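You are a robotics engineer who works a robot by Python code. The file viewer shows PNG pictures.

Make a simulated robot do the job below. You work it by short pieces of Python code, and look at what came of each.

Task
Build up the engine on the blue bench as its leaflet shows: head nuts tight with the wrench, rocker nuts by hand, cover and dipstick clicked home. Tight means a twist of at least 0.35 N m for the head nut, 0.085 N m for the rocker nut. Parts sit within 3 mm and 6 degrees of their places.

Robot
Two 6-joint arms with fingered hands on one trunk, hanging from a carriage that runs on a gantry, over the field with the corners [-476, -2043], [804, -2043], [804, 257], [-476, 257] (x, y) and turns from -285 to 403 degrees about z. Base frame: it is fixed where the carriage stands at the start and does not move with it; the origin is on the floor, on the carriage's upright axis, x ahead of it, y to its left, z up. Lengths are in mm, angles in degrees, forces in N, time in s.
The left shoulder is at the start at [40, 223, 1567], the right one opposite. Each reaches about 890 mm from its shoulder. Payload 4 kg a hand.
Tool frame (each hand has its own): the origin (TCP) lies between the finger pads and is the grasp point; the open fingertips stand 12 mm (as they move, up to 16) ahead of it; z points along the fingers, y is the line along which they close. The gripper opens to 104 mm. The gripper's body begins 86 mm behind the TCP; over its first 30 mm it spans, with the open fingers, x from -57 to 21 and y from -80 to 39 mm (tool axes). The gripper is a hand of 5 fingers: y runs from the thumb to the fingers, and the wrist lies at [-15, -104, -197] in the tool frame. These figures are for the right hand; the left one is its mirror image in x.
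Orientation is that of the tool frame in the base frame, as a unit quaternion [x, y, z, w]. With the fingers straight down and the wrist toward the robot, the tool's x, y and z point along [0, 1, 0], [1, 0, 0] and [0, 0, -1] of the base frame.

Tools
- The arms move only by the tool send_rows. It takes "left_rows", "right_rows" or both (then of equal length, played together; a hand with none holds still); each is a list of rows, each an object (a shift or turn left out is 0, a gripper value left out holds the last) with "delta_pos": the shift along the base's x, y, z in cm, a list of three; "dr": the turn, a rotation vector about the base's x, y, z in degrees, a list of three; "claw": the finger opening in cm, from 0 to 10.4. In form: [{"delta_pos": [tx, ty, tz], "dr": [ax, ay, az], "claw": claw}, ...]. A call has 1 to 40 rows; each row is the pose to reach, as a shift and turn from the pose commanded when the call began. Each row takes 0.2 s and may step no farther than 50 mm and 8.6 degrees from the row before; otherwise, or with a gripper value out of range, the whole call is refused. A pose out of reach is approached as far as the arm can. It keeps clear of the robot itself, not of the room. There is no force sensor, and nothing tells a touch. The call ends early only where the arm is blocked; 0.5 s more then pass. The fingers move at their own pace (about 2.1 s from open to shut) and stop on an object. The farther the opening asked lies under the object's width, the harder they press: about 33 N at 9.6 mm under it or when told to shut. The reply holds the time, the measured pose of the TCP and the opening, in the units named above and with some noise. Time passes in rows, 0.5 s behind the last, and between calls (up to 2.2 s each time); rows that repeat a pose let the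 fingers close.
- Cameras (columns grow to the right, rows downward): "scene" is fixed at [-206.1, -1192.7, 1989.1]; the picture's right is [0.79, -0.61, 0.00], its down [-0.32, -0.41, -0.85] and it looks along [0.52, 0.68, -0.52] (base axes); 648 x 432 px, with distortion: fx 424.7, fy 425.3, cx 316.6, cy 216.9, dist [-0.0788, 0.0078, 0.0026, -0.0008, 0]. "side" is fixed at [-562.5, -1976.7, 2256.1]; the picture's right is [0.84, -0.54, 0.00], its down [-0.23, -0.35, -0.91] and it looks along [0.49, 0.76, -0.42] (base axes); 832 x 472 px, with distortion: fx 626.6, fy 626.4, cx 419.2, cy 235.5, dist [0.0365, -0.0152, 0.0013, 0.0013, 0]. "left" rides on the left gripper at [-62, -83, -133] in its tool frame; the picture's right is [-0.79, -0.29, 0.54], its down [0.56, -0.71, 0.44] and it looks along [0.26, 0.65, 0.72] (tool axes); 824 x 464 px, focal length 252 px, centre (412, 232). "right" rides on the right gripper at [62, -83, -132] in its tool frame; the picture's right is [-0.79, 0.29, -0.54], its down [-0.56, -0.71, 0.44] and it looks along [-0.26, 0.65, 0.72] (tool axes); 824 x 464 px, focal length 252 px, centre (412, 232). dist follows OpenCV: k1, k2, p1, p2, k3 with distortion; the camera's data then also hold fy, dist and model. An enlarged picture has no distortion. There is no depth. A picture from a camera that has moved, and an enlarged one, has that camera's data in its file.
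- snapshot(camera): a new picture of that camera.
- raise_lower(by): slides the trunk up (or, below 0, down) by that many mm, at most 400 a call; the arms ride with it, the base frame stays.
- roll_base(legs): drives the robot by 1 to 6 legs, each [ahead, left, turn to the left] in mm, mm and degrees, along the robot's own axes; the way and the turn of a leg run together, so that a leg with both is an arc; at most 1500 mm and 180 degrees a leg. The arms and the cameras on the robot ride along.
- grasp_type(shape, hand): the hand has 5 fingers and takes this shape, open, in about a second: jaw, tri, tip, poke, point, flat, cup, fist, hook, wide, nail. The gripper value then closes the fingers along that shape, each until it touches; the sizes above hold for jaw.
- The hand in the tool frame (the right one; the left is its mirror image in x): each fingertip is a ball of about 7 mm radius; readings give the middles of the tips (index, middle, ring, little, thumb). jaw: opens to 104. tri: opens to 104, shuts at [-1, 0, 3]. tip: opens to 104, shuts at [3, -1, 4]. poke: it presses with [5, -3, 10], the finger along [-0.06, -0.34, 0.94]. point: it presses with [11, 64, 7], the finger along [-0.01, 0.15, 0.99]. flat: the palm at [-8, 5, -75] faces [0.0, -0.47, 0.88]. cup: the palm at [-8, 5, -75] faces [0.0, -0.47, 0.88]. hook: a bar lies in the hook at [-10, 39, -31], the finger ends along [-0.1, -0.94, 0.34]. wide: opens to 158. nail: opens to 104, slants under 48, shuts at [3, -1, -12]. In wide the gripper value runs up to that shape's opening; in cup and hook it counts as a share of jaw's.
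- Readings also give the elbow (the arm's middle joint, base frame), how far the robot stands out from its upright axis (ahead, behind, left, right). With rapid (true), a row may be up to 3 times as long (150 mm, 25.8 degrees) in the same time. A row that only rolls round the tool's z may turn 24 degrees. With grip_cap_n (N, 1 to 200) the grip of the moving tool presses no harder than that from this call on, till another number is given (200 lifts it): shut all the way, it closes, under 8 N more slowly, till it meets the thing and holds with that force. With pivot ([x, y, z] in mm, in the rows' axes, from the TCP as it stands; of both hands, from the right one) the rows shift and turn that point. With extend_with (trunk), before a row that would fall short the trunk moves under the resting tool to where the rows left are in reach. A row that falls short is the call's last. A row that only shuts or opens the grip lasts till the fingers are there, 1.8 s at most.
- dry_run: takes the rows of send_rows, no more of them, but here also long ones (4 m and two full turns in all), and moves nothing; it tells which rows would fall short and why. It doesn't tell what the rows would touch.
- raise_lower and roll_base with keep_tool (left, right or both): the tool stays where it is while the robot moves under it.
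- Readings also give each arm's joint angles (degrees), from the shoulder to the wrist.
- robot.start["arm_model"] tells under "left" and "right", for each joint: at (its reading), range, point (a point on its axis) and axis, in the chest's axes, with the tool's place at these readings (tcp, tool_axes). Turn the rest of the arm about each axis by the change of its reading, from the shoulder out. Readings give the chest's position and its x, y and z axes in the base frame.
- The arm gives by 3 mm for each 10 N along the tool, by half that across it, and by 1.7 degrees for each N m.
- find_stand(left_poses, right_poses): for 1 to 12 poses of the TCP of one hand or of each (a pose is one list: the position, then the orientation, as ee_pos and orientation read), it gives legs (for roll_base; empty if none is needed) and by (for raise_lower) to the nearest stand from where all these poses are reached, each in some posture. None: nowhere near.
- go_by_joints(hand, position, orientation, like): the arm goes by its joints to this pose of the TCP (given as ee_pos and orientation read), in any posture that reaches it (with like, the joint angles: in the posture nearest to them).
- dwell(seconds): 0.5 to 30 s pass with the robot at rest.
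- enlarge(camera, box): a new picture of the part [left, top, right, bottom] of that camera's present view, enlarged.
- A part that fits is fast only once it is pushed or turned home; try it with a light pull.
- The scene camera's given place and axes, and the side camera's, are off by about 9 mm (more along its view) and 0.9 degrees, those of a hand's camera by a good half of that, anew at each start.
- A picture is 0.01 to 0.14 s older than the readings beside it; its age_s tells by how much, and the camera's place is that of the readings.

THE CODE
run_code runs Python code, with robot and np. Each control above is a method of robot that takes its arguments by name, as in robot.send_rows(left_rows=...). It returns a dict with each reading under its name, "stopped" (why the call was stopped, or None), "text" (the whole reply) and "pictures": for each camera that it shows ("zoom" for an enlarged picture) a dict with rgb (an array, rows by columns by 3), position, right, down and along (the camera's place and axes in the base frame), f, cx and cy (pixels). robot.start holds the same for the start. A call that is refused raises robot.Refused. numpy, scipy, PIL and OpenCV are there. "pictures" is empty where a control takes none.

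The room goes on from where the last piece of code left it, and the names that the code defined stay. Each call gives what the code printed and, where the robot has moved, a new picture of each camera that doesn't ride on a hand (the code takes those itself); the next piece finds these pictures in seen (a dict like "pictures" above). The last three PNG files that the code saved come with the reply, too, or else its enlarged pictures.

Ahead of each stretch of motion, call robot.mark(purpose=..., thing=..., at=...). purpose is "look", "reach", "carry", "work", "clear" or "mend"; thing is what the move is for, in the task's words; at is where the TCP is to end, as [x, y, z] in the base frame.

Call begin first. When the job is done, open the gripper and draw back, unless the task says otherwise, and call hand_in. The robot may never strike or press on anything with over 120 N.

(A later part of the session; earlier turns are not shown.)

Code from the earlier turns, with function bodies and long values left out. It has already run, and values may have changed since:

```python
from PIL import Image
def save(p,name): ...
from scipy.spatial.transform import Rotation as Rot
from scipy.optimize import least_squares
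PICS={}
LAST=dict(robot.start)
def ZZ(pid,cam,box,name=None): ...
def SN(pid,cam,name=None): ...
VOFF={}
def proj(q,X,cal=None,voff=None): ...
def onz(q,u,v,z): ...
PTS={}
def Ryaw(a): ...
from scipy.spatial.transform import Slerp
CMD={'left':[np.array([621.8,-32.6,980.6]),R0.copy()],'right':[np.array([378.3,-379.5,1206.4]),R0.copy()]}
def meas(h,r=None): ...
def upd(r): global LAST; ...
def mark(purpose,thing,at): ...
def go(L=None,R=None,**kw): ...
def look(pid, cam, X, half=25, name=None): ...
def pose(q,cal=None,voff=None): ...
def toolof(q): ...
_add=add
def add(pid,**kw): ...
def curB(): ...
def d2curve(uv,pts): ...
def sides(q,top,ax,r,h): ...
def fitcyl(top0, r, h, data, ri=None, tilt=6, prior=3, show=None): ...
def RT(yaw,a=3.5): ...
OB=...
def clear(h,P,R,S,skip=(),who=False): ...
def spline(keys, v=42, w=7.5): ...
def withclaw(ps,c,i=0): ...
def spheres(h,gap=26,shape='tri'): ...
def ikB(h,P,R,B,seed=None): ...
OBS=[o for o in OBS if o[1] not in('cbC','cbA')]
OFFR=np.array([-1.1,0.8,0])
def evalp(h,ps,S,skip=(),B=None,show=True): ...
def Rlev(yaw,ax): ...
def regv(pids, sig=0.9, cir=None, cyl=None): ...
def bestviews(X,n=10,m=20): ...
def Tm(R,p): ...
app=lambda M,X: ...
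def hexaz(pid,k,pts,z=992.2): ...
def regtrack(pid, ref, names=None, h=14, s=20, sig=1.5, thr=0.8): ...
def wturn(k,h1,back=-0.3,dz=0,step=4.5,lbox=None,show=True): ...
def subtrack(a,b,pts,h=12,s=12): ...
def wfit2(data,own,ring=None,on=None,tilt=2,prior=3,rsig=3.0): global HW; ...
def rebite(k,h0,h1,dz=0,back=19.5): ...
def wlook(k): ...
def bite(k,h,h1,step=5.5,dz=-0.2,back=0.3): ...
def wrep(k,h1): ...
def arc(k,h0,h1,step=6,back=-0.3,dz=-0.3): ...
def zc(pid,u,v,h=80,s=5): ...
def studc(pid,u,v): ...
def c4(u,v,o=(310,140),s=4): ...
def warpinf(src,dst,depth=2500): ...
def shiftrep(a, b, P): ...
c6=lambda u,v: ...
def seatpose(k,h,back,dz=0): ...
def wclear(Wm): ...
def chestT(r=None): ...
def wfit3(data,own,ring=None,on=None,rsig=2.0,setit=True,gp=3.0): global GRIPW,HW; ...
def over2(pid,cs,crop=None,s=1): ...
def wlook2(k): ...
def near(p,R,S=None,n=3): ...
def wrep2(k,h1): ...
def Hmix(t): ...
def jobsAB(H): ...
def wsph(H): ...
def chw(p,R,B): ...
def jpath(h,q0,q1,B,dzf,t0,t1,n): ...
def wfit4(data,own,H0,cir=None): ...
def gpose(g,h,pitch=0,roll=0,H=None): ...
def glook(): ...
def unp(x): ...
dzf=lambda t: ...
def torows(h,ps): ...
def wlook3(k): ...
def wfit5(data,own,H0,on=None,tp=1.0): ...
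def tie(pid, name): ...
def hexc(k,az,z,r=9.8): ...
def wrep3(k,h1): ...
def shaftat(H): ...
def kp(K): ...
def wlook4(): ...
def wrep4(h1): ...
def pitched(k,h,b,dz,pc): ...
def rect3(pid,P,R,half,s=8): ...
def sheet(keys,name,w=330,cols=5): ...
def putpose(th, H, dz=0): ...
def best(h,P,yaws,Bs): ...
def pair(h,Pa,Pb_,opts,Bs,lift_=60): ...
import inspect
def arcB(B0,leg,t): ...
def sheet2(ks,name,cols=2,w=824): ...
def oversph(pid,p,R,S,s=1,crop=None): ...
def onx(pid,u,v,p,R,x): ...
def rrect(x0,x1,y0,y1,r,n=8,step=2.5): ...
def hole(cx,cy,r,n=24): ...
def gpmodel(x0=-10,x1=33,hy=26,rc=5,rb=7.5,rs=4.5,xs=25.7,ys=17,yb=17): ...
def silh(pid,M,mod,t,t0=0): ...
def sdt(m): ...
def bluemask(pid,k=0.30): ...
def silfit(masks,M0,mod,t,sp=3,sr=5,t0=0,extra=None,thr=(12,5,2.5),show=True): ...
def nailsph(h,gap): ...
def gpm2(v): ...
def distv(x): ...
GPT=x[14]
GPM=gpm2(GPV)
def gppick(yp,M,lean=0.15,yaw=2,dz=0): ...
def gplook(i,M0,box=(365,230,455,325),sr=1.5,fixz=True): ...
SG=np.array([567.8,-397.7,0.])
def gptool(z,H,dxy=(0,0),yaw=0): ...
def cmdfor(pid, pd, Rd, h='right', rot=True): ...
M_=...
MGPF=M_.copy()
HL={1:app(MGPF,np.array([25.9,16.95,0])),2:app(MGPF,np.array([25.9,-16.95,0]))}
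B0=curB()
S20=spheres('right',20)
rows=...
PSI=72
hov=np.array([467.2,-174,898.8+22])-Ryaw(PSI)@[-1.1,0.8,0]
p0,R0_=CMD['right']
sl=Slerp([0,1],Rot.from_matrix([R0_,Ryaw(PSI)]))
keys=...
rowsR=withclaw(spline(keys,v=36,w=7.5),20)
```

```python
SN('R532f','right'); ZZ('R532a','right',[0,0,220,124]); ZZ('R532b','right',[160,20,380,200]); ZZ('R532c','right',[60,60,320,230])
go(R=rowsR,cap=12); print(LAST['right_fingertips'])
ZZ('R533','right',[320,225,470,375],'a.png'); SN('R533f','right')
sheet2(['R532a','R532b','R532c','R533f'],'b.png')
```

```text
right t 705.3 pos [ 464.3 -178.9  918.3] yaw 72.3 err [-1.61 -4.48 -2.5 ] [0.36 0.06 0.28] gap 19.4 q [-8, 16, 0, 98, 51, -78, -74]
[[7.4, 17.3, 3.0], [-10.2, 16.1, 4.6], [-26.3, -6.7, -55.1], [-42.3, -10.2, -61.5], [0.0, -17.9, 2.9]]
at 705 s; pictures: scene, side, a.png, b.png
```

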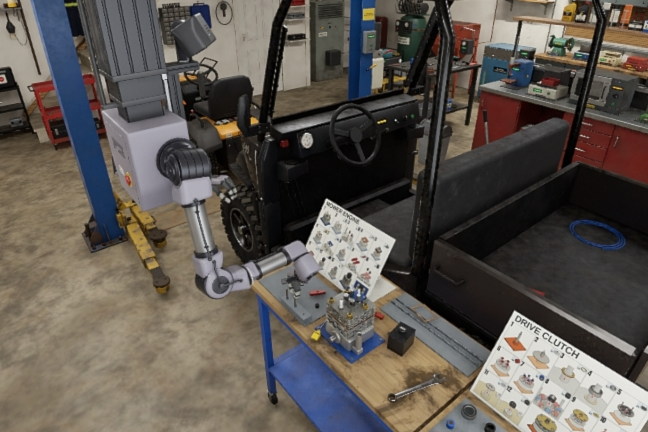

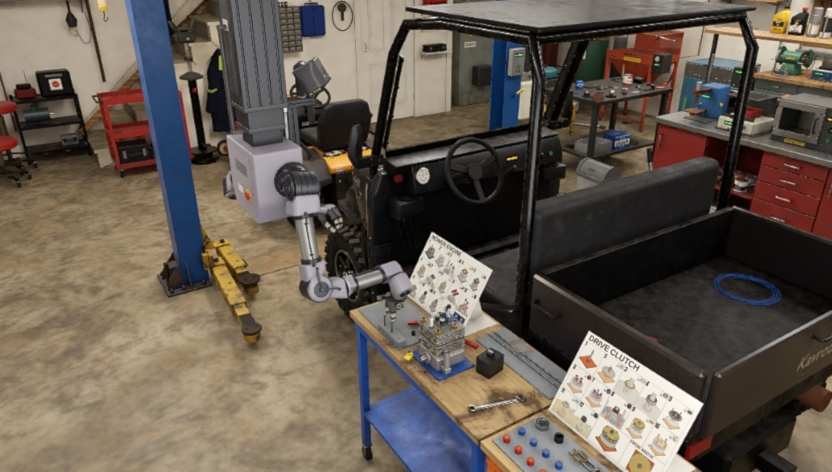

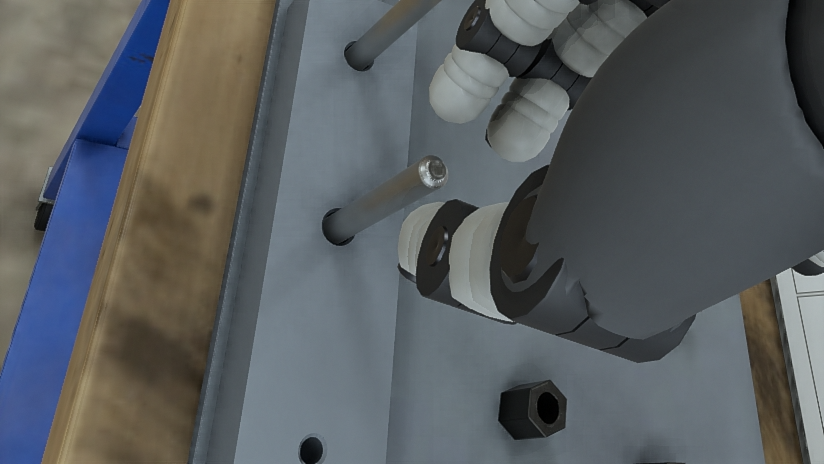

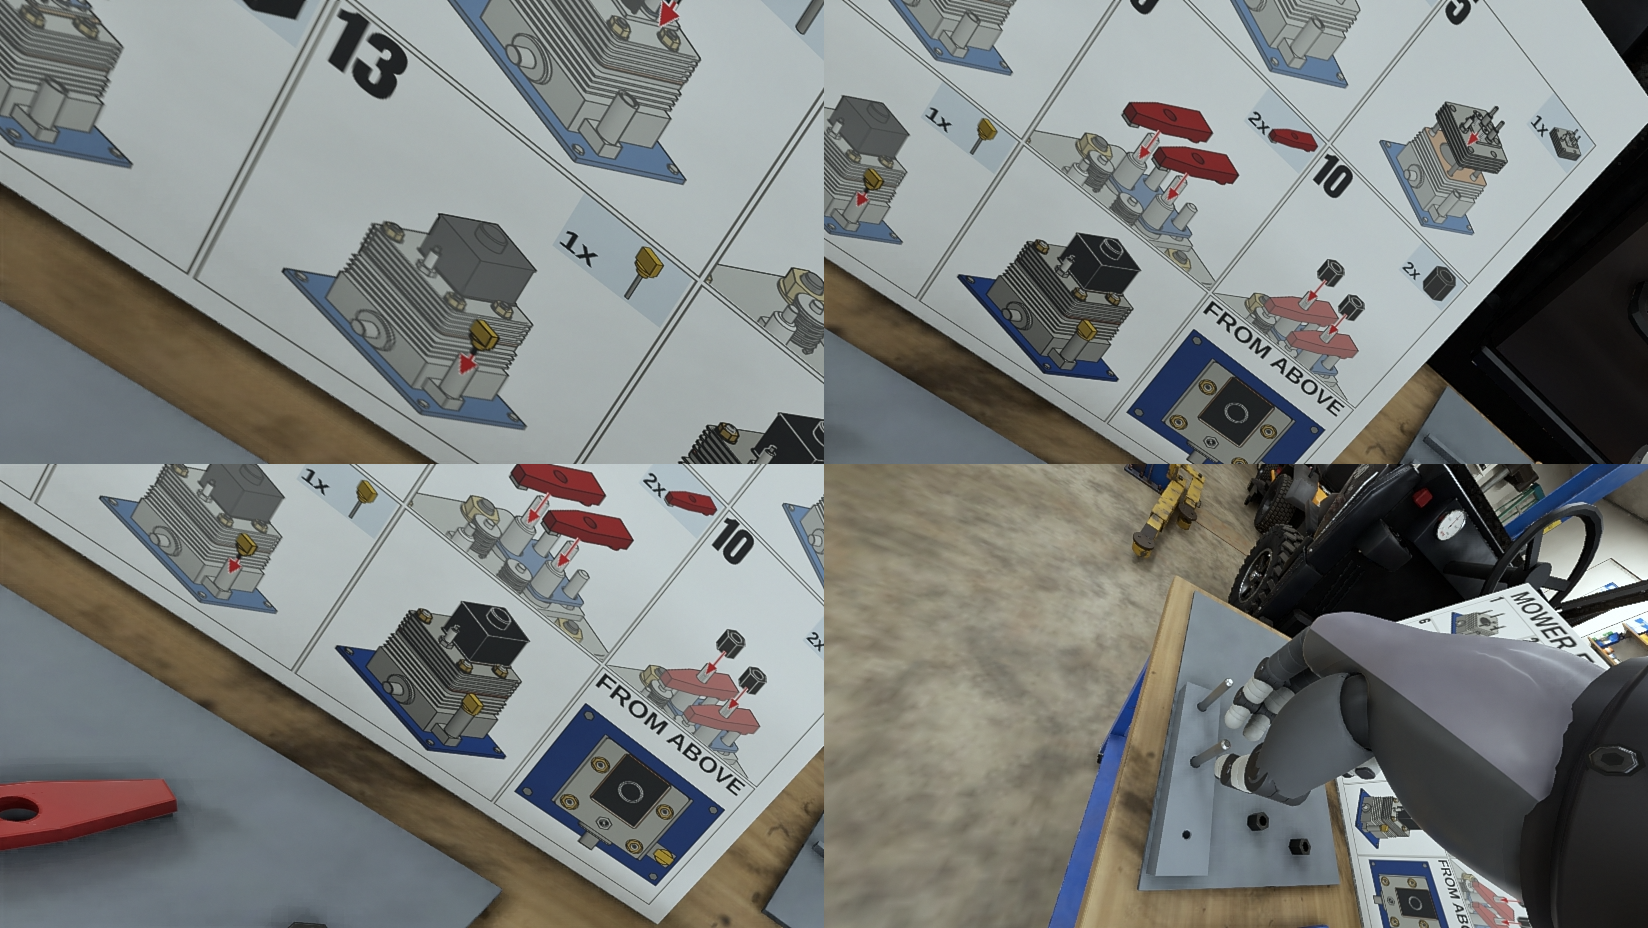

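```python
ZZ('R533z','right',[365,255,445,325],'a.png')
print(toolof('R533')[0],meas('right')[0],CMD['right'][0],PICS['R533']['tp'],PICS['R533z']['tp'],PICS['R533f']['tp'])
print(onz('R533',434.5,171.5,898.8),onz('R533',339.5,227.5,847),onz('R533',548.5,408.5,842.7),PTS['B1'],PTS['P2'])
```

```text
[ 464.85 -178.1   918.48] [ 464.3 -178.9  918.3] [ 465.91 -174.42  920.8 ] [ 464.3 -178.9  918.3] [ 464.3 -178.9  918.3] [ 464.3 -178.9  918.3]
[ 467.06 -172.99  898.8 ] [ 466.95 -173.42  847.  ] [ 543.18 -212.83  842.7 ] [ 543.12 -212.19  842.75] [ 466.23 -174.    899.7 ]
at 705 s; pictures: a.png
```

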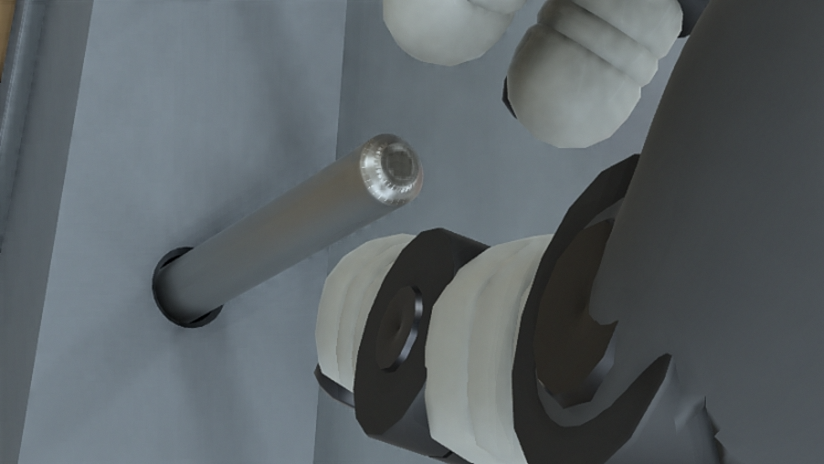

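```python
look('D533','side',[467,-160,885],half=35); 
top,ax=fitcyl(np.array([467.1,-173.3,899.0]),4.0,52,{'R533z':{'c':[(399,162)],'side':[(360,149),(300,183),(200,246),(400,207),(320,248),(230,299)],'cb':[(190,286)]}},prior=1.0,show='a.png')
def tipsat(pid):
    p,R=toolof(pid); return p+np.array(LAST['right_fingertips'])[[0,1,4]]@R.T
ROD=top.copy(); Rk=Ryaw(PSI); pk=ROD+[0,0,-8]-Rk@[-1.3,-0.3,3.5]; print(pk)
c=cmdfor('R533z',pk,Rk,rot=False); c=(c[0]+np.array([0,-1,0]),Rk); print(c[0]-CMD['right'][0])
p0=CMD['right'][0]
go(R=[(np.r_[c[0][:2],p0[2]-8],Rk,None),(c[0]+[0,0,7],Rk,None),(c[0],Rk,None)],cap=12)
ZZ('R534','right',[365,235,465,325],'b.png')
```

```text
top [ 467.56 -172.49  899.21] bottom [ 466.87 -173.25  847.22] tilt [0.76 0.84] rms 1.11
[ 466.42 -171.8   894.71]
[  1.57   5.3  -23.77]
right t 706.3 pos [ 467.  -170.1  896.7] yaw 72.2 err [-0.48 -0.98 -0.33] [0.17 0.32 0.17] gap 19.4 q [-6, 13, 0, 93, 50, -76, -77]
at 706 s; pictures: scene, side, a.png, b.png
```

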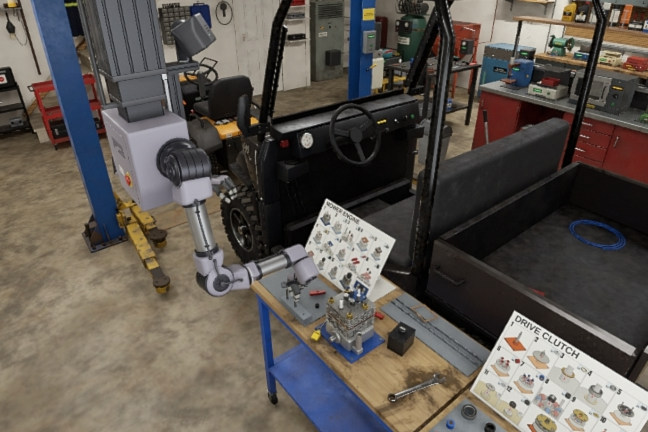

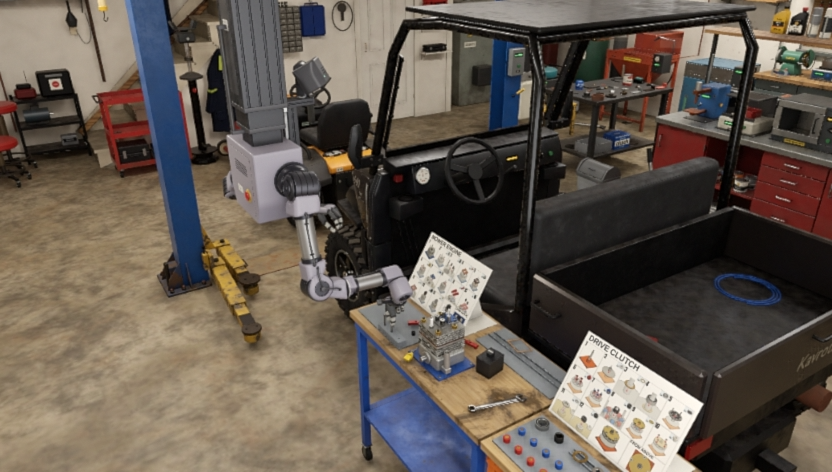

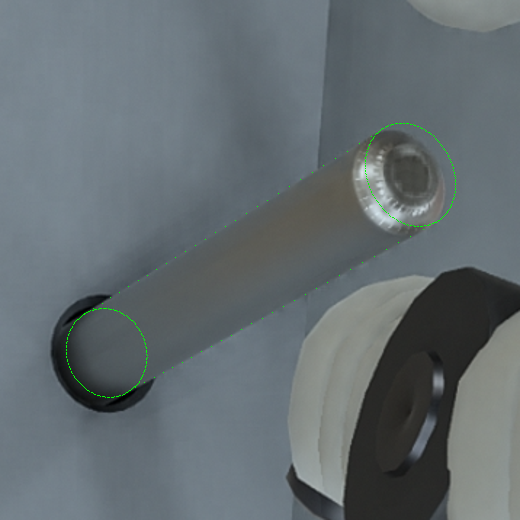

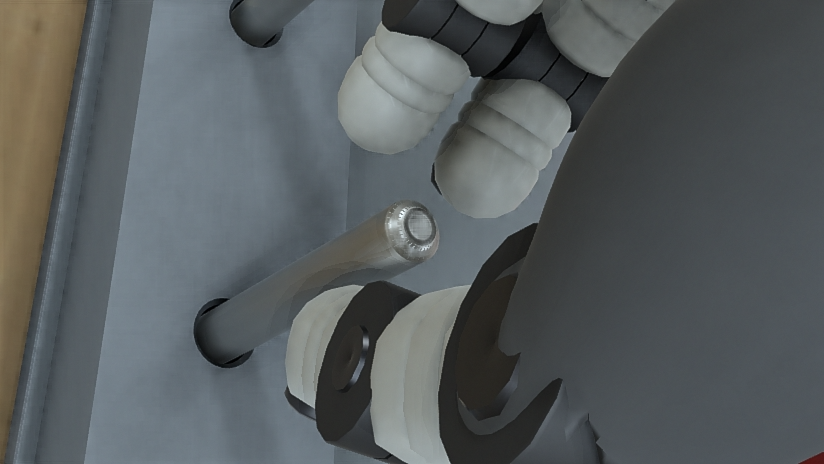

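```python
PTS['rodT']=top.copy(); PTS['rodB']=top-52*ax
add('R534',rodT=(419,222),rodB=(226,332)); regv(['R534'],sig=1.5)
p,R=toolof('R534'); print(p,R.T@(top-p),R.T@(top-8*ax-p))
```

```text
R534 off [ 0.35 -1.32 -1.68] [ 0.02  0.01 -0.01] res [ 0.   1.1 -0.1 -1.4]
[ 468.4 -170.9  895.5] [ 0.33 -1.76 -3.71] [ 0.35 -1.92  4.29]
at 706 s; pictures: none, as the robot has not moved
```

```python
p0,R0_=CMD['right']; p1=p0+R@np.array([1.6,-1.5,0])
go(R=[(p1,R0_,14),(p1,R0_,0)],cap=12); print(LAST['right_fingertips'])
ZZ('R535','right',[365,235,465,325],'b.png')
mark('carry','push rod',[594,-415,1015])
go(R=[(p1+[0,0,8],R0_,None),(p1+[0,0,20],R0_,None),(p1+[0,0,34],R0_,None)],cap=12); print(LAST['right_fingertips'])
ZZ('R536','right',[350,235,460,335],'a.png'); look('D536','side',[467,-172,890],half=40); look('S536','scene',[467,-172,890],half=40); sheet2(['D536','S536'],'c.png')
```

```text
right t 708.9 pos [ 465.  -170.9  896.2] yaw 72.2 err [-0.5  -0.84 -0.84] [0.17 0.32 0.17] gap 1.0 q [-7, 13, 0, 93, 50, -76, -77]
[[5.5, 6.0, 4.0], [-9.6, 6.9, 2.9], [-26.7, -4.0, -65.0], [-43.7, -8.2, -69.5], [0.2, -6.7, 1.2]]
right t 710.6 pos [ 465.4 -170.7  930.4] yaw 72.1 err [-0.1  -0.64 -0.64] [0.13 0.1  0.05] gap 1.0 q [-8, 15, 0, 101, 50, -79, -72]
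[[5.5, 6.0, 4.0], [-9.6, 6.9, 2.9], [-26.7, -4.0, -65.0], [-43.7, -8.2, -69.5], [-0.1, -5.7, 2.4]]
at 711 s; pictures: scene, side, b.png, a.png, c.png
```

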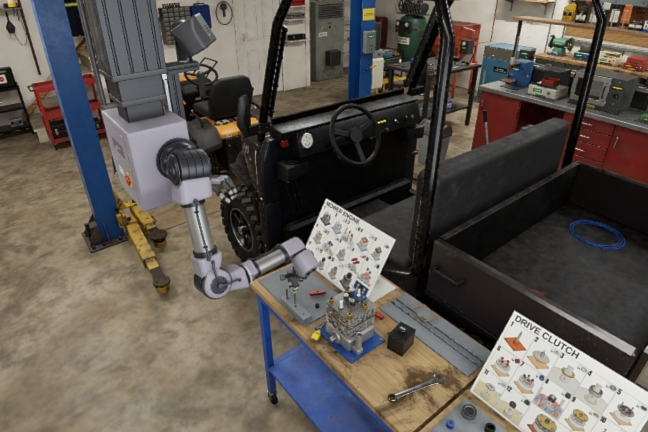

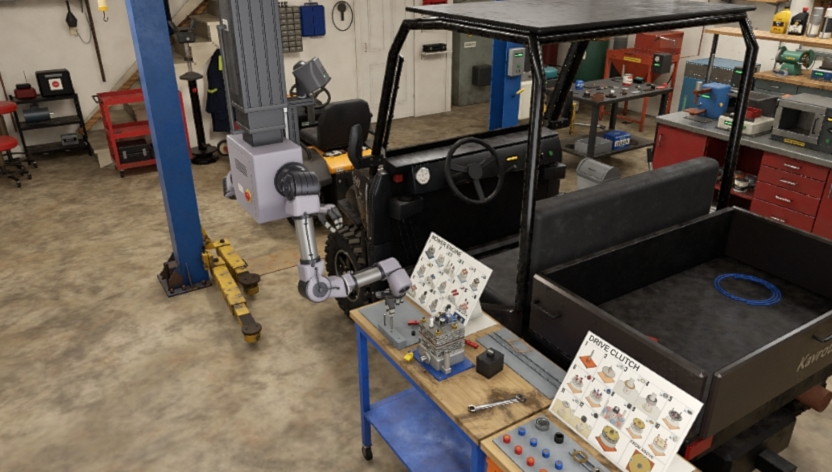

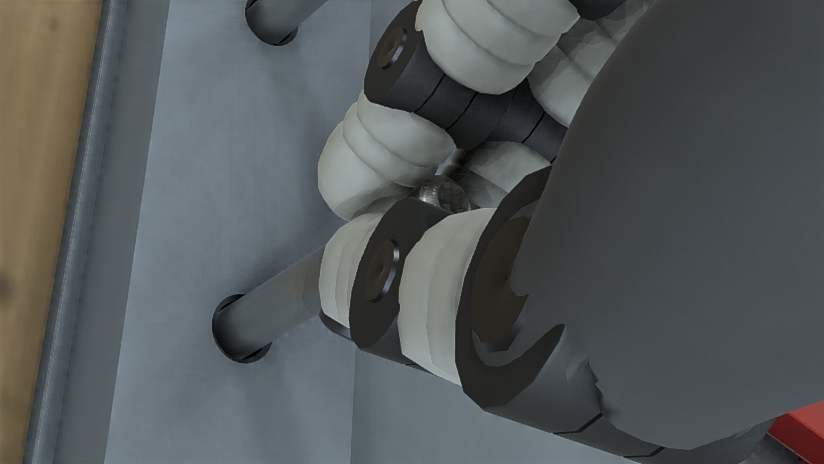

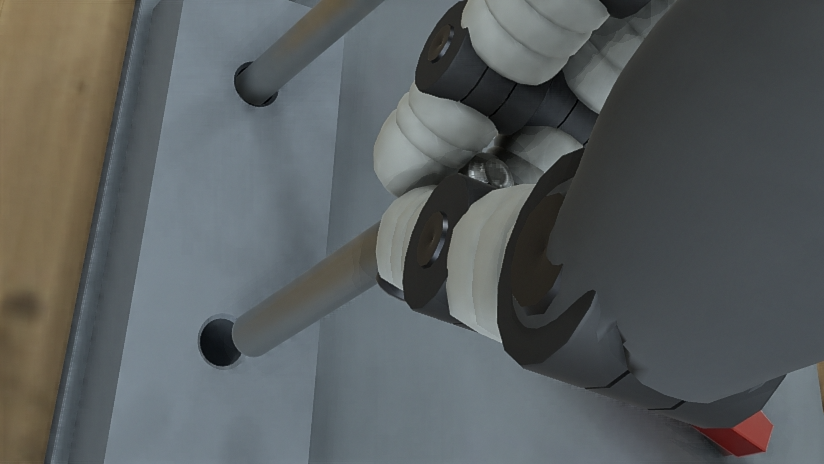

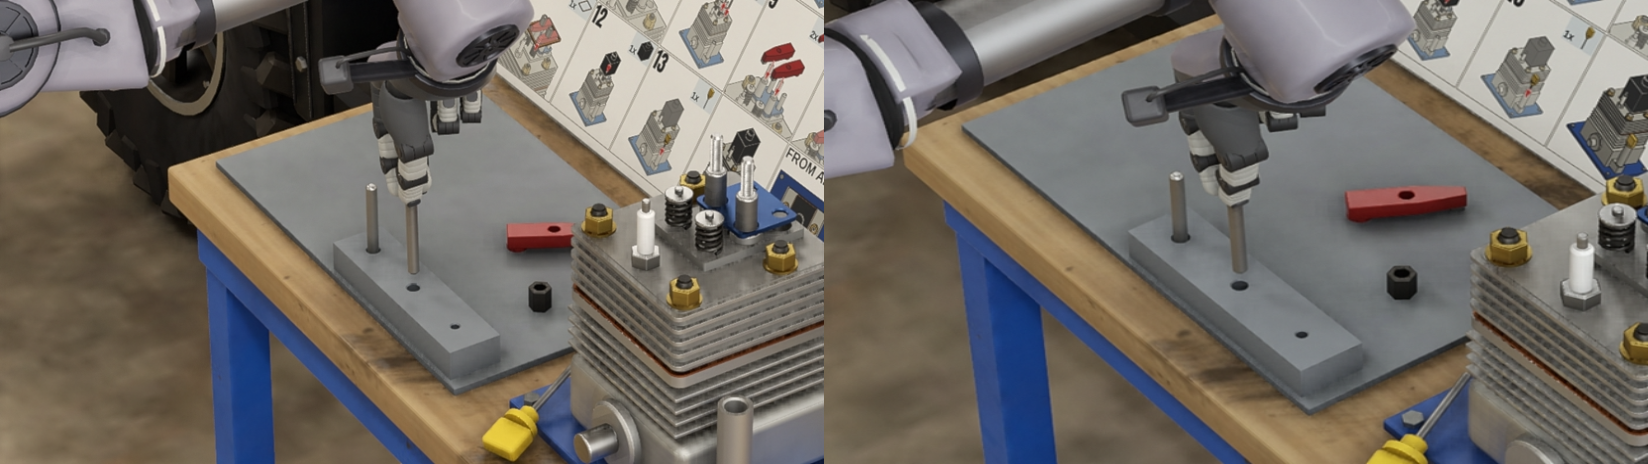

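```python
def up3(pid,c,hf=40,s=8):
    I=Image.fromarray(PICS[pid]['rgb']).crop((int(c[0]-hf),int(c[1]-hf*1.5),int(c[0]+hf),int(c[1]+hf*1.5))); return np.array(I.resize((I.width*s,I.height*s),Image.BICUBIC)),(int(c[0]-hf),int(c[1]-hf*1.5))
a,oa=up3('D536',(417,248)); b,ob=up3('S536',(326,228)); print(oa,ob)
ZZ('R536z','right',[360,275,420,325])
Image.fromarray(np.hstack([a,b])).save('a.png'); save(PICS['R536z'],'b.png')
```

```text
(377, 188) (286, 168)
at 711 s; pictures: a.png, b.png
```

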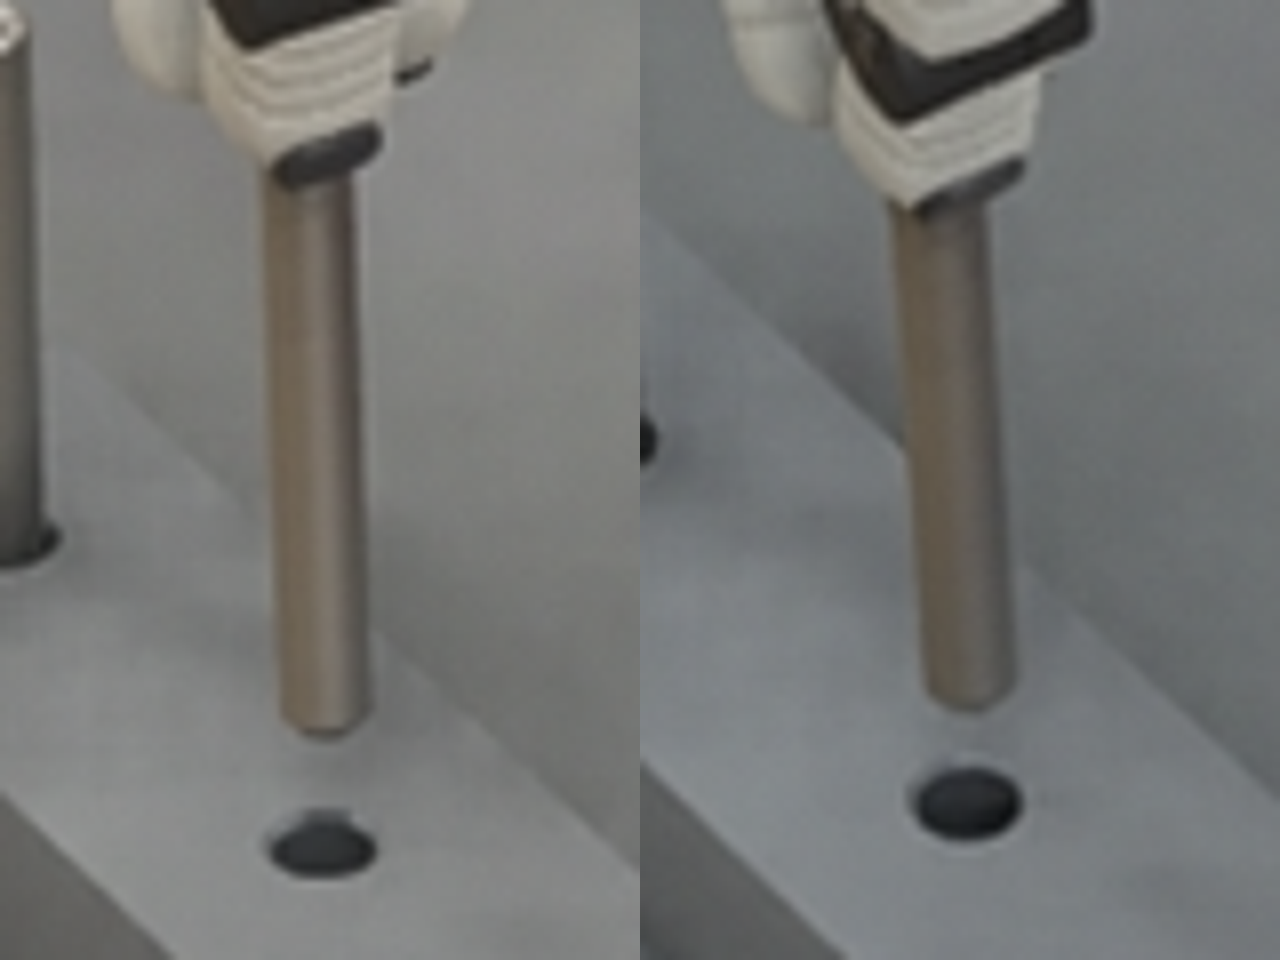

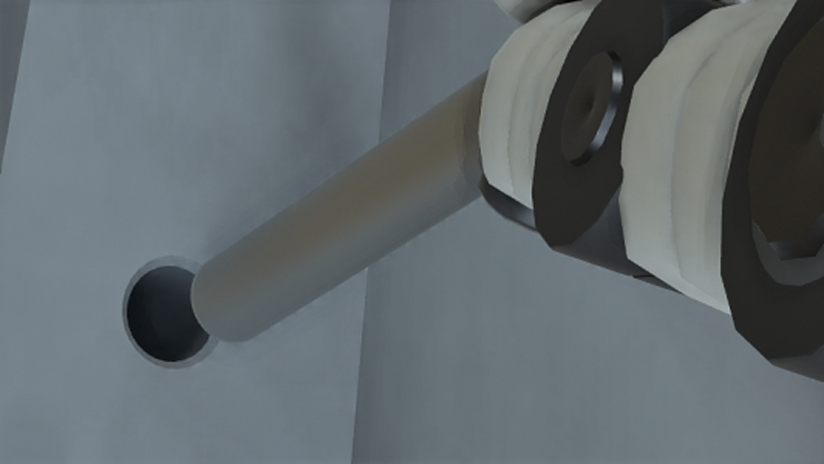

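```python
def addraw(pid,**kw): _add(pid,**kw)
addraw('D536',rodB=(321/8+377,845/8+188)); addraw('S536',rodB=(326/8+286,799/8+168)); add('R536z',rodB=(170,312))
for k in('D536','S536','R536z'):
    pose(PICS[k]); VOFF.setdefault(PICS[k]['vk'],np.zeros(6))
saveV={k:VOFF[PICS[k]['vk']].copy() for k in('D536','S536')}
def off2(pid,name):
    o=[x for x in OBS if x[0]==pid and x[1]==name][-1]; return np.array(o[2:],float)-proj(pid,PTS[name])
dD,dS=off2('D536','rodB'),off2('S536','rodB'); print(dD,dS); tie('R536z','rodB')
def rodfit(own,obs,top0,L0,fixL=None):
    def geo(x): ax=np.array([x[3],x[4],1.]); ax/=np.linalg.norm(ax); return x[:3],ax
    def res(x):
        top,ax=geo(x); L=x[5]; out=[(top-top0)/1.0,[(L-L0)/(fixL or 20)],x[3:5]/.15]
        for pid,k,pts,d in obs:
            pts=np.array(pts,float)-d; w=1.5 if pid[0]=='R' else .35
            if k=='top': out.append((proj(pid,top)-pts[0])/3)
            if k=='sh': out.append((proj(pid,top-(L-1.5)*ax)-pts[0])/w/1.5)
            if k=='ax': out.append(d2curve(proj(pid,top-np.linspace(0,L,30)[:,None]*ax),pts)/w)
            if k=='side':
                s=[d2curve(proj(pid,c),pts) for c in sides(pid,top,ax,4.0,L)]; out.append(np.where(np.abs(s[0])<np.abs(s[1]),s[0],s[1])/w)
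        return np.concatenate(out)
    s=least_squares(res,np.r_[top0,0,0,L0],loss='soft_l1'); top,ax=geo(s.x); p,R=toolof(own); L=s.x[5]
    print('top',top.round(1),'end',(top-L*ax).round(1),'L %.1f'%L,'lean',np.degrees(s.x[3:5]).round(1),'res',s.fun.round(1)); 
    a,b=R.T@(top-p),R.T@(top-L*ax-p); print('in tool',a.round(1),b.round(1)); return a,b,L
p,R=toolof('R536z')
obs=[('R536','top',[(492,170)],0),('R536z','sh',[(231,298)],0),('R536z','side',[(486,70),(350,166),(215,258),(480,195),(370,264),(255,336)],0),
('D536','sh',[(326/8+377,708/8+188)],dD),('D536','ax',[(308/8+377,200/8+188)],dD),('S536','sh',[(330/8+286,680/8+168)],dS),('S536','ax',[(300/8+286,230/8+168)],dS)]
rt,rb,LROD=rodfit('R536z',obs,p+R@[-1.3,0,-3.7],72)
```

```text
[-0.85 -0.1 ] [-0.84 -0.57]
tie [-0.11 -0.98 -0.32] [ 0. -0.]
top [ 468.9 -168.7  935.3] end [ 466.6 -175.3  860.5] L 75.1 lean [1.7 5.1] res [ 2.2  3.3  0.5  0.2  0.2  0.6  0.2  2.4  0.2  0.3 -0.3 -1.6 -1.   0.7  0.5  0.4  0.4  0.2 -0.4  0.4 -0.2 -0.2]
in tool [-2.3  3.8 -4.2] [-2.4 -3.3 70.6]
at 711 s; pictures: none, as the robot has not moved
```

```python
q=SN('L536f','left','b.png'); print(proj(q,np.array([467,-173,880.])),proj(q,np.array([594,-400,1020.])),pose(q)[0])
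look('L536','left',[467,-172,885],half=30,name='a.png')
```

```text
[597.92 203.33] [527.69 156.72] [ 383.85  471.15 1127.54]
at 711 s; pictures: b.png, a.png
```

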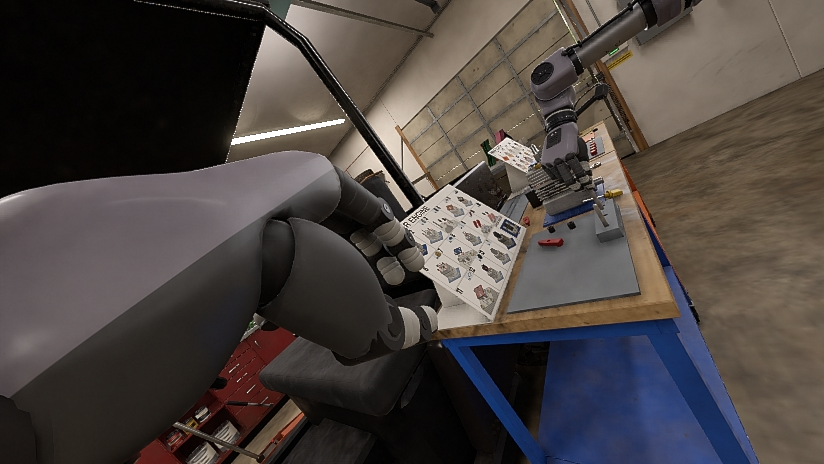

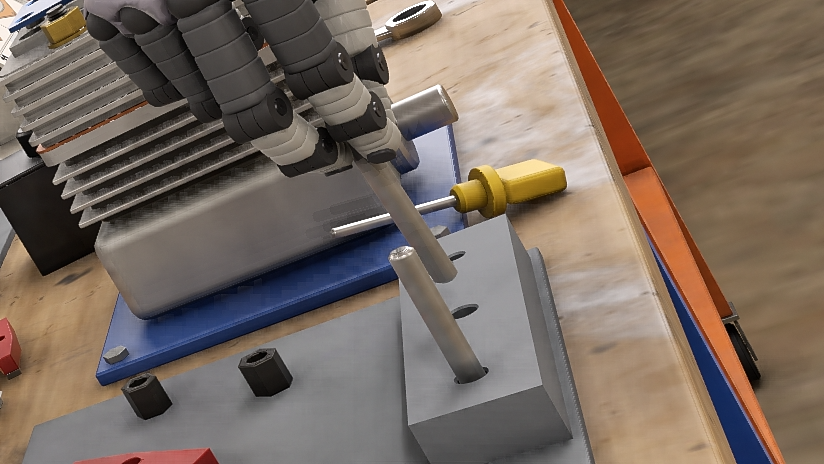

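```python
Image.fromarray(PICS['L536']['rgb']).crop((340,140,520,400)).resize((720,1040),Image.BICUBIC).save('a.png')
```

```text
at 711 s; pictures: a.png
```

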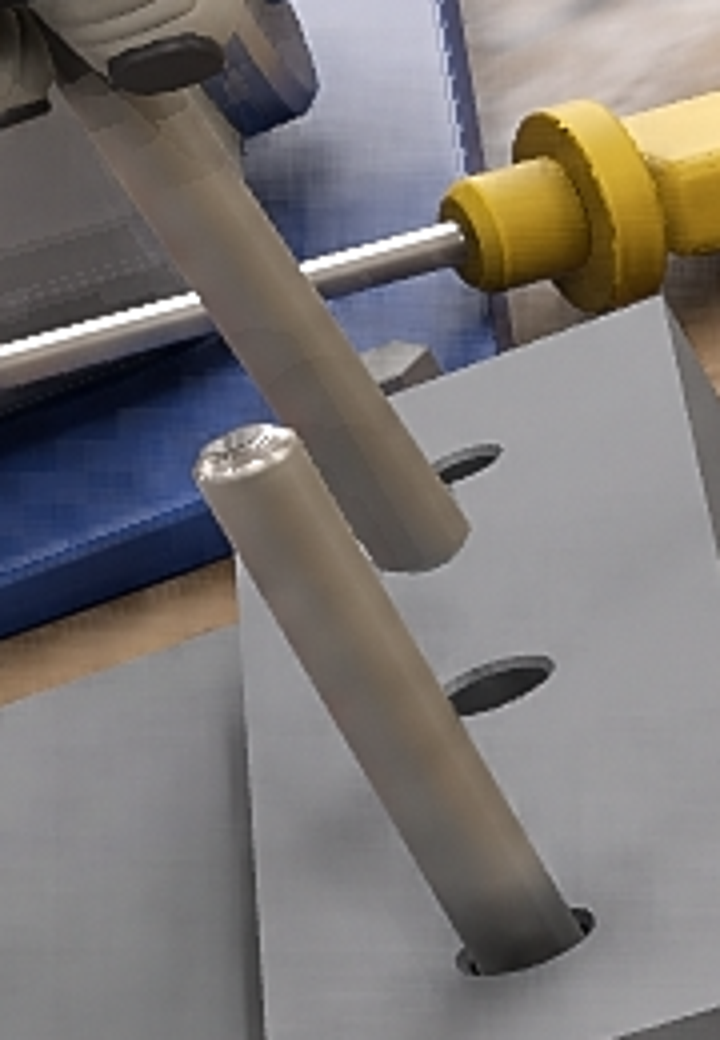

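```python
f4=lambda u,v:(u/4+340,v/4+140)
addraw('L536',rodB=f4(492,687)); dL=off2('L536','rodB'); print(dL)
obs2=obs+[('L536','sh',[f4(420,545)],dL),('L536','side',[f4(90,135),f4(203,297),f4(280,415),f4(243,175),f4(315,283),f4(440,475)],dL)]
rt,rb,LROD=rodfit('R536z',obs2,p+R@[-1.8,2,-3.7],73)
print('P1 top',onz('L536',*(np.array(f4(247,452))-dL),899.2),'P1 hole',onz('L536',*(np.array(f4(526,941))-dL),847))
```

```text
[ 0.89 -2.26]
top [ 468.7 -168.9  935.5] end [ 466.2 -175.6  861. ] L 74.9 lean [1.9 5.2] res [ 0.9  1.4  0.7  0.1  0.2  0.6  0.2  2.5 -0.9  0.9 -0.2 -1.6 -1.2  0.9  0.6  0.4 -0.3 -0.2 -0.9 -0.1 -0.2 -0.6  0.9 -1.5  1.8 -1.9 -1.5  0.1 -0.6 -0.2]
in tool [-2.2  3.6 -4.4] [-2.1 -3.8 70.1]
P1 top [ 466.63 -118.34  899.2 ] P1 hole [ 467.   -119.18  847.  ]
at 711 s; pictures: none, as the robot has not moved
```

```python
def rodtool(end,psi,rt,rb):
    R=Rlev(psi,rt-rb); return np.array(end,float)-R@rb,R
pH,RH=rodtool([*HL[2][:2],1004],PSI,rt,rb); print(pH,RH@(rt-rb))
Srod=np.r_[spheres('right',2),[[*(rt+(rb-rt)*t),4] for t in np.linspace(0.2,.95,9)]]
OB.pop('P2',None)
p0,R0_=CMD['right']
keys=[(p0,R0_),(p0+[14,-8,50],R0_),(np.array([555,-245,1062.]),RH),(np.array([603,-330,1088.]),RH),(pH+[2,8,10],RH)]
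rowsR=spline(keys,v=34,w=6)+[(pH+[0,1,3],RH,None),(pH,RH,None)]
o=evalp('right',rowsR,Srod)
```

```text
[ 590.55 -417.46 1074.16] [ 0.   -0.   74.86]
[ 473. -174.  963.] 72 m 28 step 5 (np.float64(45.7), 'holder') [ -8.  17.   0. 106.  51. -83. -67.]
[ 486. -182.  993.] 72 m 27 step 4 (np.float64(68.5), 'P1') [ -7.  21.   0. 109.  55. -84. -64.]
[ 504. -196. 1017.] 72 m 26 step 6 (np.float64(96.2), 'P1') [ -4.  25.   0. 109.  60. -85. -62.]
[ 524. -213. 1038.] 72 m 26 step 5 (np.float64(113.9), 'engine') [ -0.  29.   0. 107.  66. -85. -61.]
[ 545. -234. 1055.] 72 m 26 step 5 (np.float64(98.3), 'engine') [  3.  32.   0. 103.  71. -85. -62.]
[ 565. -257. 1068.] 72 m 25 step 5 (np.float64(78.2), 'engine') [  8.  35.   0.  98.  75. -86. -64.]
[ 584. -282. 1079.] 72 m 23 step 6 (np.float64(59.0), 'engine') [ 13.  36.   0.  92.  76. -88. -66.]
[ 599. -311. 1086.] 72 m 21 step 7 (np.float64(43.1), 'engine') [ 17.  37.   0.  85.  78. -90. -70.]
[ 603. -344. 1088.] 72 m 20 step 7 (np.float64(36.2), 'gplate') [ 20.  40.   0.  79.  79. -91. -74.]
[ 601. -377. 1087.] 72 m 18 step 7 (np.float64(21.3), 'gplate') [ 23.  42.   0.  72.  81. -93. -80.]
[ 593. -409. 1084.] 72 m 17 step 7 (np.float64(18.2), 'gplate') [ 25.  44.   0.  65.  82. -94. -85.]
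[ 591. -416. 1077.] 72 m 17 step 3 (np.float64(11.2), 'gplate') [ 26.  43.   0.  63.  81. -94. -87.]
[ 591. -417. 1074.] 72 m 17 step 1 (np.float64(8.2), 'gplate') [ 26.  43.   0.  62.  81. -94. -88.]
min margin 17.1 max step 7 min clear 8.2
at 711 s; pictures: none, as the robot has not moved
```

```python
go(R=rowsR,cap=12)
ZZ('R537','right',[335,250,455,350]); ZZ('R537z','right',[360,275,420,325]); look('L537','left',[594,-410,1010],half=20); look('D537','side',[594,-410,1010],half=20)
sheet2(['R537','R537z','L537','D537'],'a.png')
print({k:proj('R537',PTS[k]).round(0).tolist() for k in ['Fr1','Fr2','Fv1','Fv2','sB','sC']},proj('R537z',HL[2]))
```

```text
right t 713.5 pos [ 589.7 -418.5 1070.4] yaw 72.2 err [-0.85 -1.04 -3.76] [-0.05  0.07  0.15] gap 1.0 q [27, 43, 0, 61, 80, -94, -88]
{'Fr1': [285.0, -51.0], 'Fr2': [265.0, 136.0], 'Fv1': [55.0, -18.0], 'Fv2': [11.0, 167.0], 'sB': [217.0, -54.0], 'sC': [146.0, 435.0]} [187.47 307.47]
at 714 s; pictures: scene, side, a.png
```

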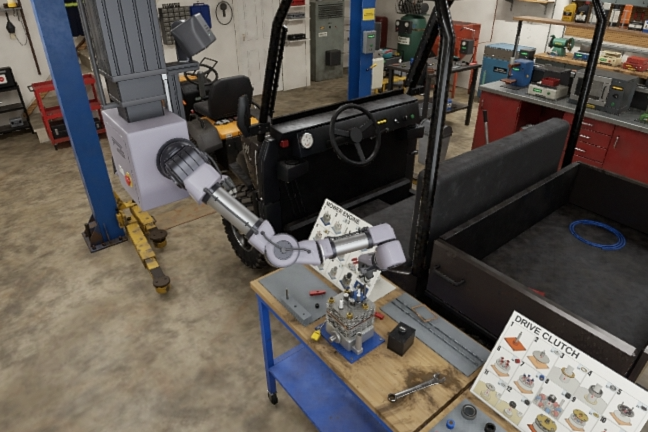

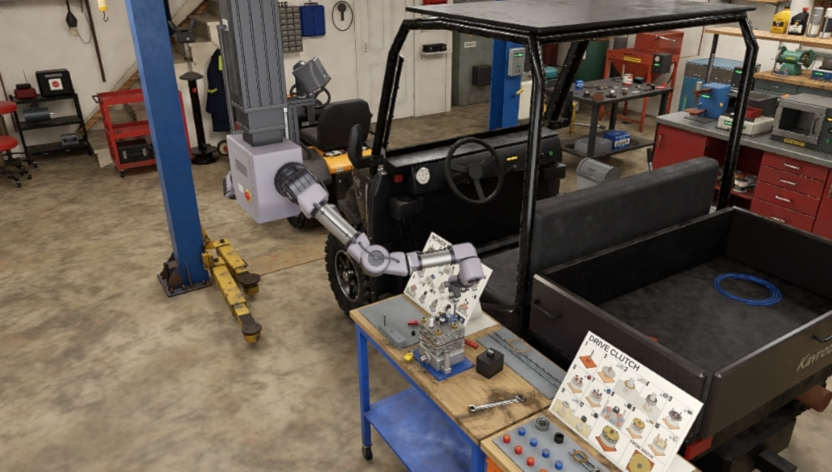

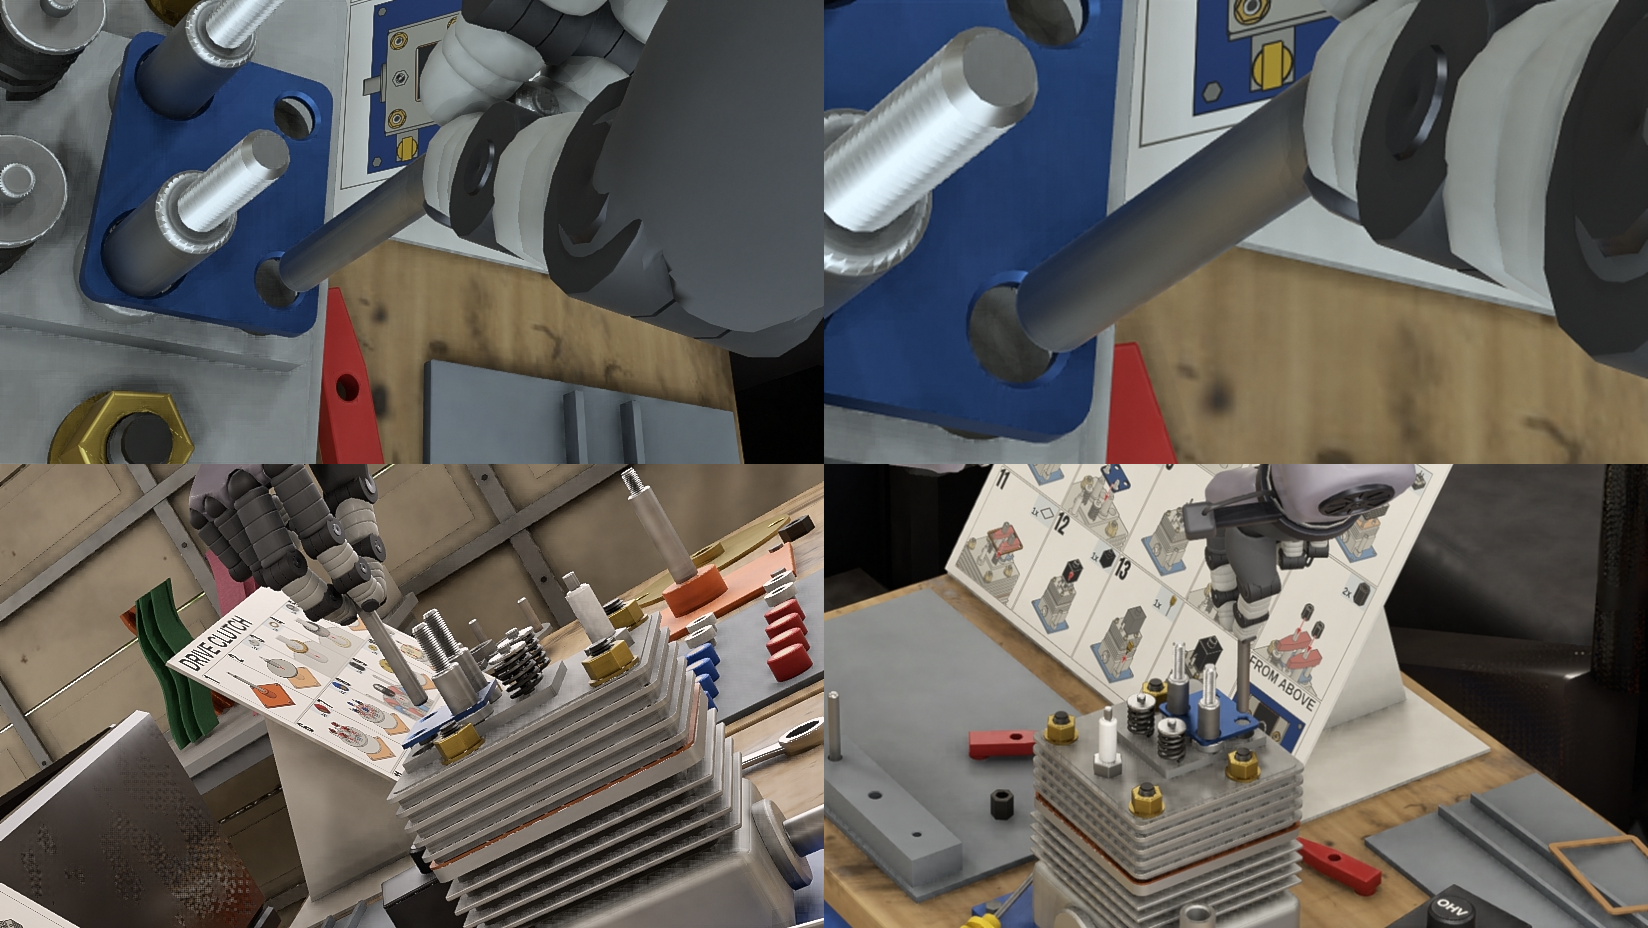

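```python
PTS['H1']=HL[1].copy(); PTS['H2']=HL[2].copy()
add('R537',Fr2=(271,149),Fv2=(16,180),sC=(152,442),H1=(297,117)); add('R537z',H2=(196,328)); regv(['R537','R537z'],sig=2)
tie('R537z','H2')
p,R=toolof('R537z'); print(p,p+R@rb-HL[2])
Image.fromarray(PICS['L537']['rgb']).crop((340,130,540,330)).resize((1000,1000),Image.BICUBIC).save('a.png')
obs=[('R537z','sh',[(233,305)],0),('R537z','side',[(480,80),(350,173),(212,268),(480,200),(370,272),(258,342)],0)]
rt2,rb2,_=rodfit('R537z',obs,p+R@rt,LROD,fixL=.1)
print(p+R@rb2-HL[2])
```

```text
R537 off [-1.79  1.    1.54] [0.03 0.01 0.02] res [-0.4  0.3  1.8 -0.4 -0.6  2.9 -0.6 -1.2  0.3 -0.2]
tie [0.02 0.03 0.02] [-0.  0.]
[ 589.94 -417.45 1072.78] [-0.94 -0.08  6.96]
top [ 593.4 -415.1 1077. ] end [ 593.4 -415.5 1002.2] L 74.9 lean [-0.   0.3] res [ 0.3  0.  -0.4  0.  -0.   0.   0.3  0.2 -0.3 -1.5 -0.8  1.4  0.1  0.7]
in tool [-2.5  3.7 -3.9] [-2.8 -3.8 70.5]
[-0.22 -0.33  6.55]
at 714 s; pictures: a.png
```

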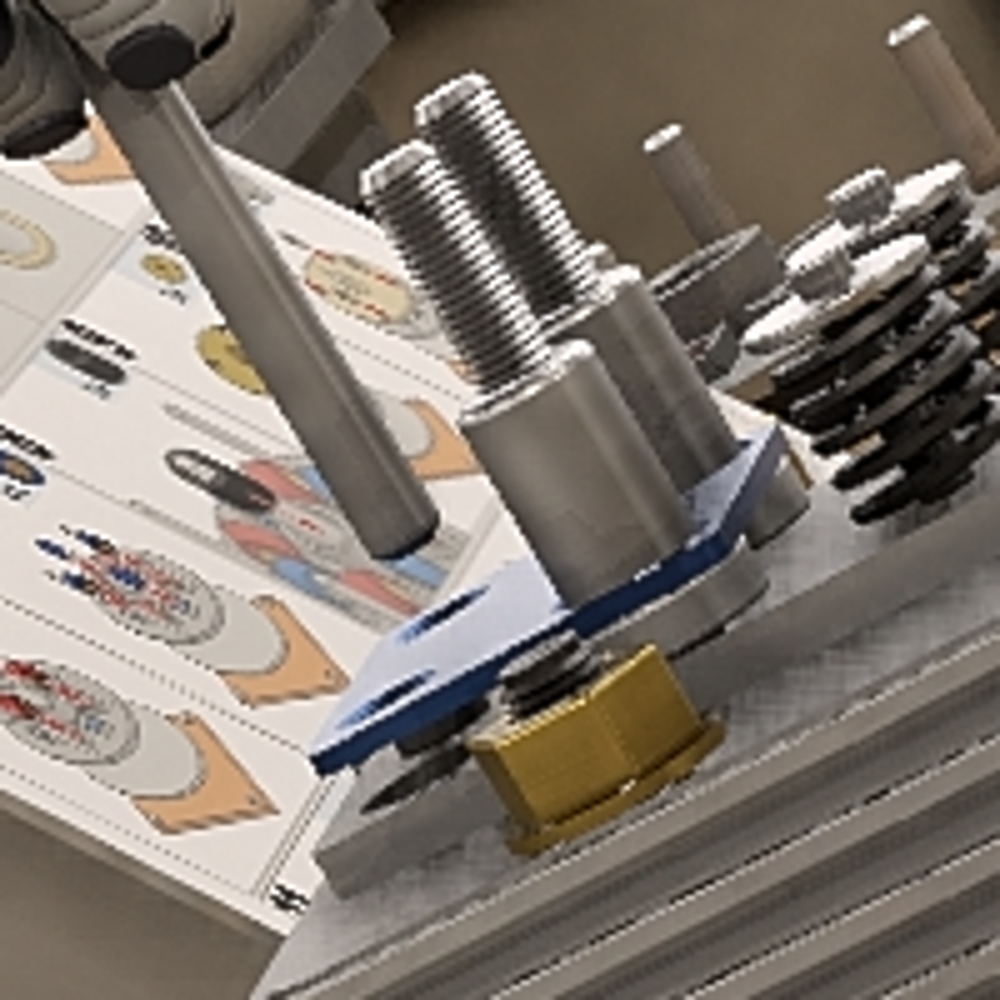

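```python
p0,R0_=CMD['right']; d=np.array([0.3,0.3,0])
go(R=[(p0+d+[0,0,-z],R0_,None) for z in(3,7,11,16)],cap=12); print(LAST['right_fingertips'])
ZZ('R538','right',[335,240,455,340]); look('L538','left',[594,-410,1010],half=20); sheet2(['R538','L538'],'a.png')
```

```text
right t 714.8 pos [ 591.7 -418.9 1057.2] yaw 72.1 err [ 0.85 -1.74 -0.96] [-0.14  0.2   0.16] gap 0.1 q [28, 41, 0, 57, 78, -94, -91]
[[6.3, 5.0, 3.8], [-10.4, 1.9, 1.8], [-27.2, -3.7, -64.7], [-42.9, -6.7, -69.9], [1.1, -1.3, 0.5]]
at 715 s; pictures: scene, side, a.png
```

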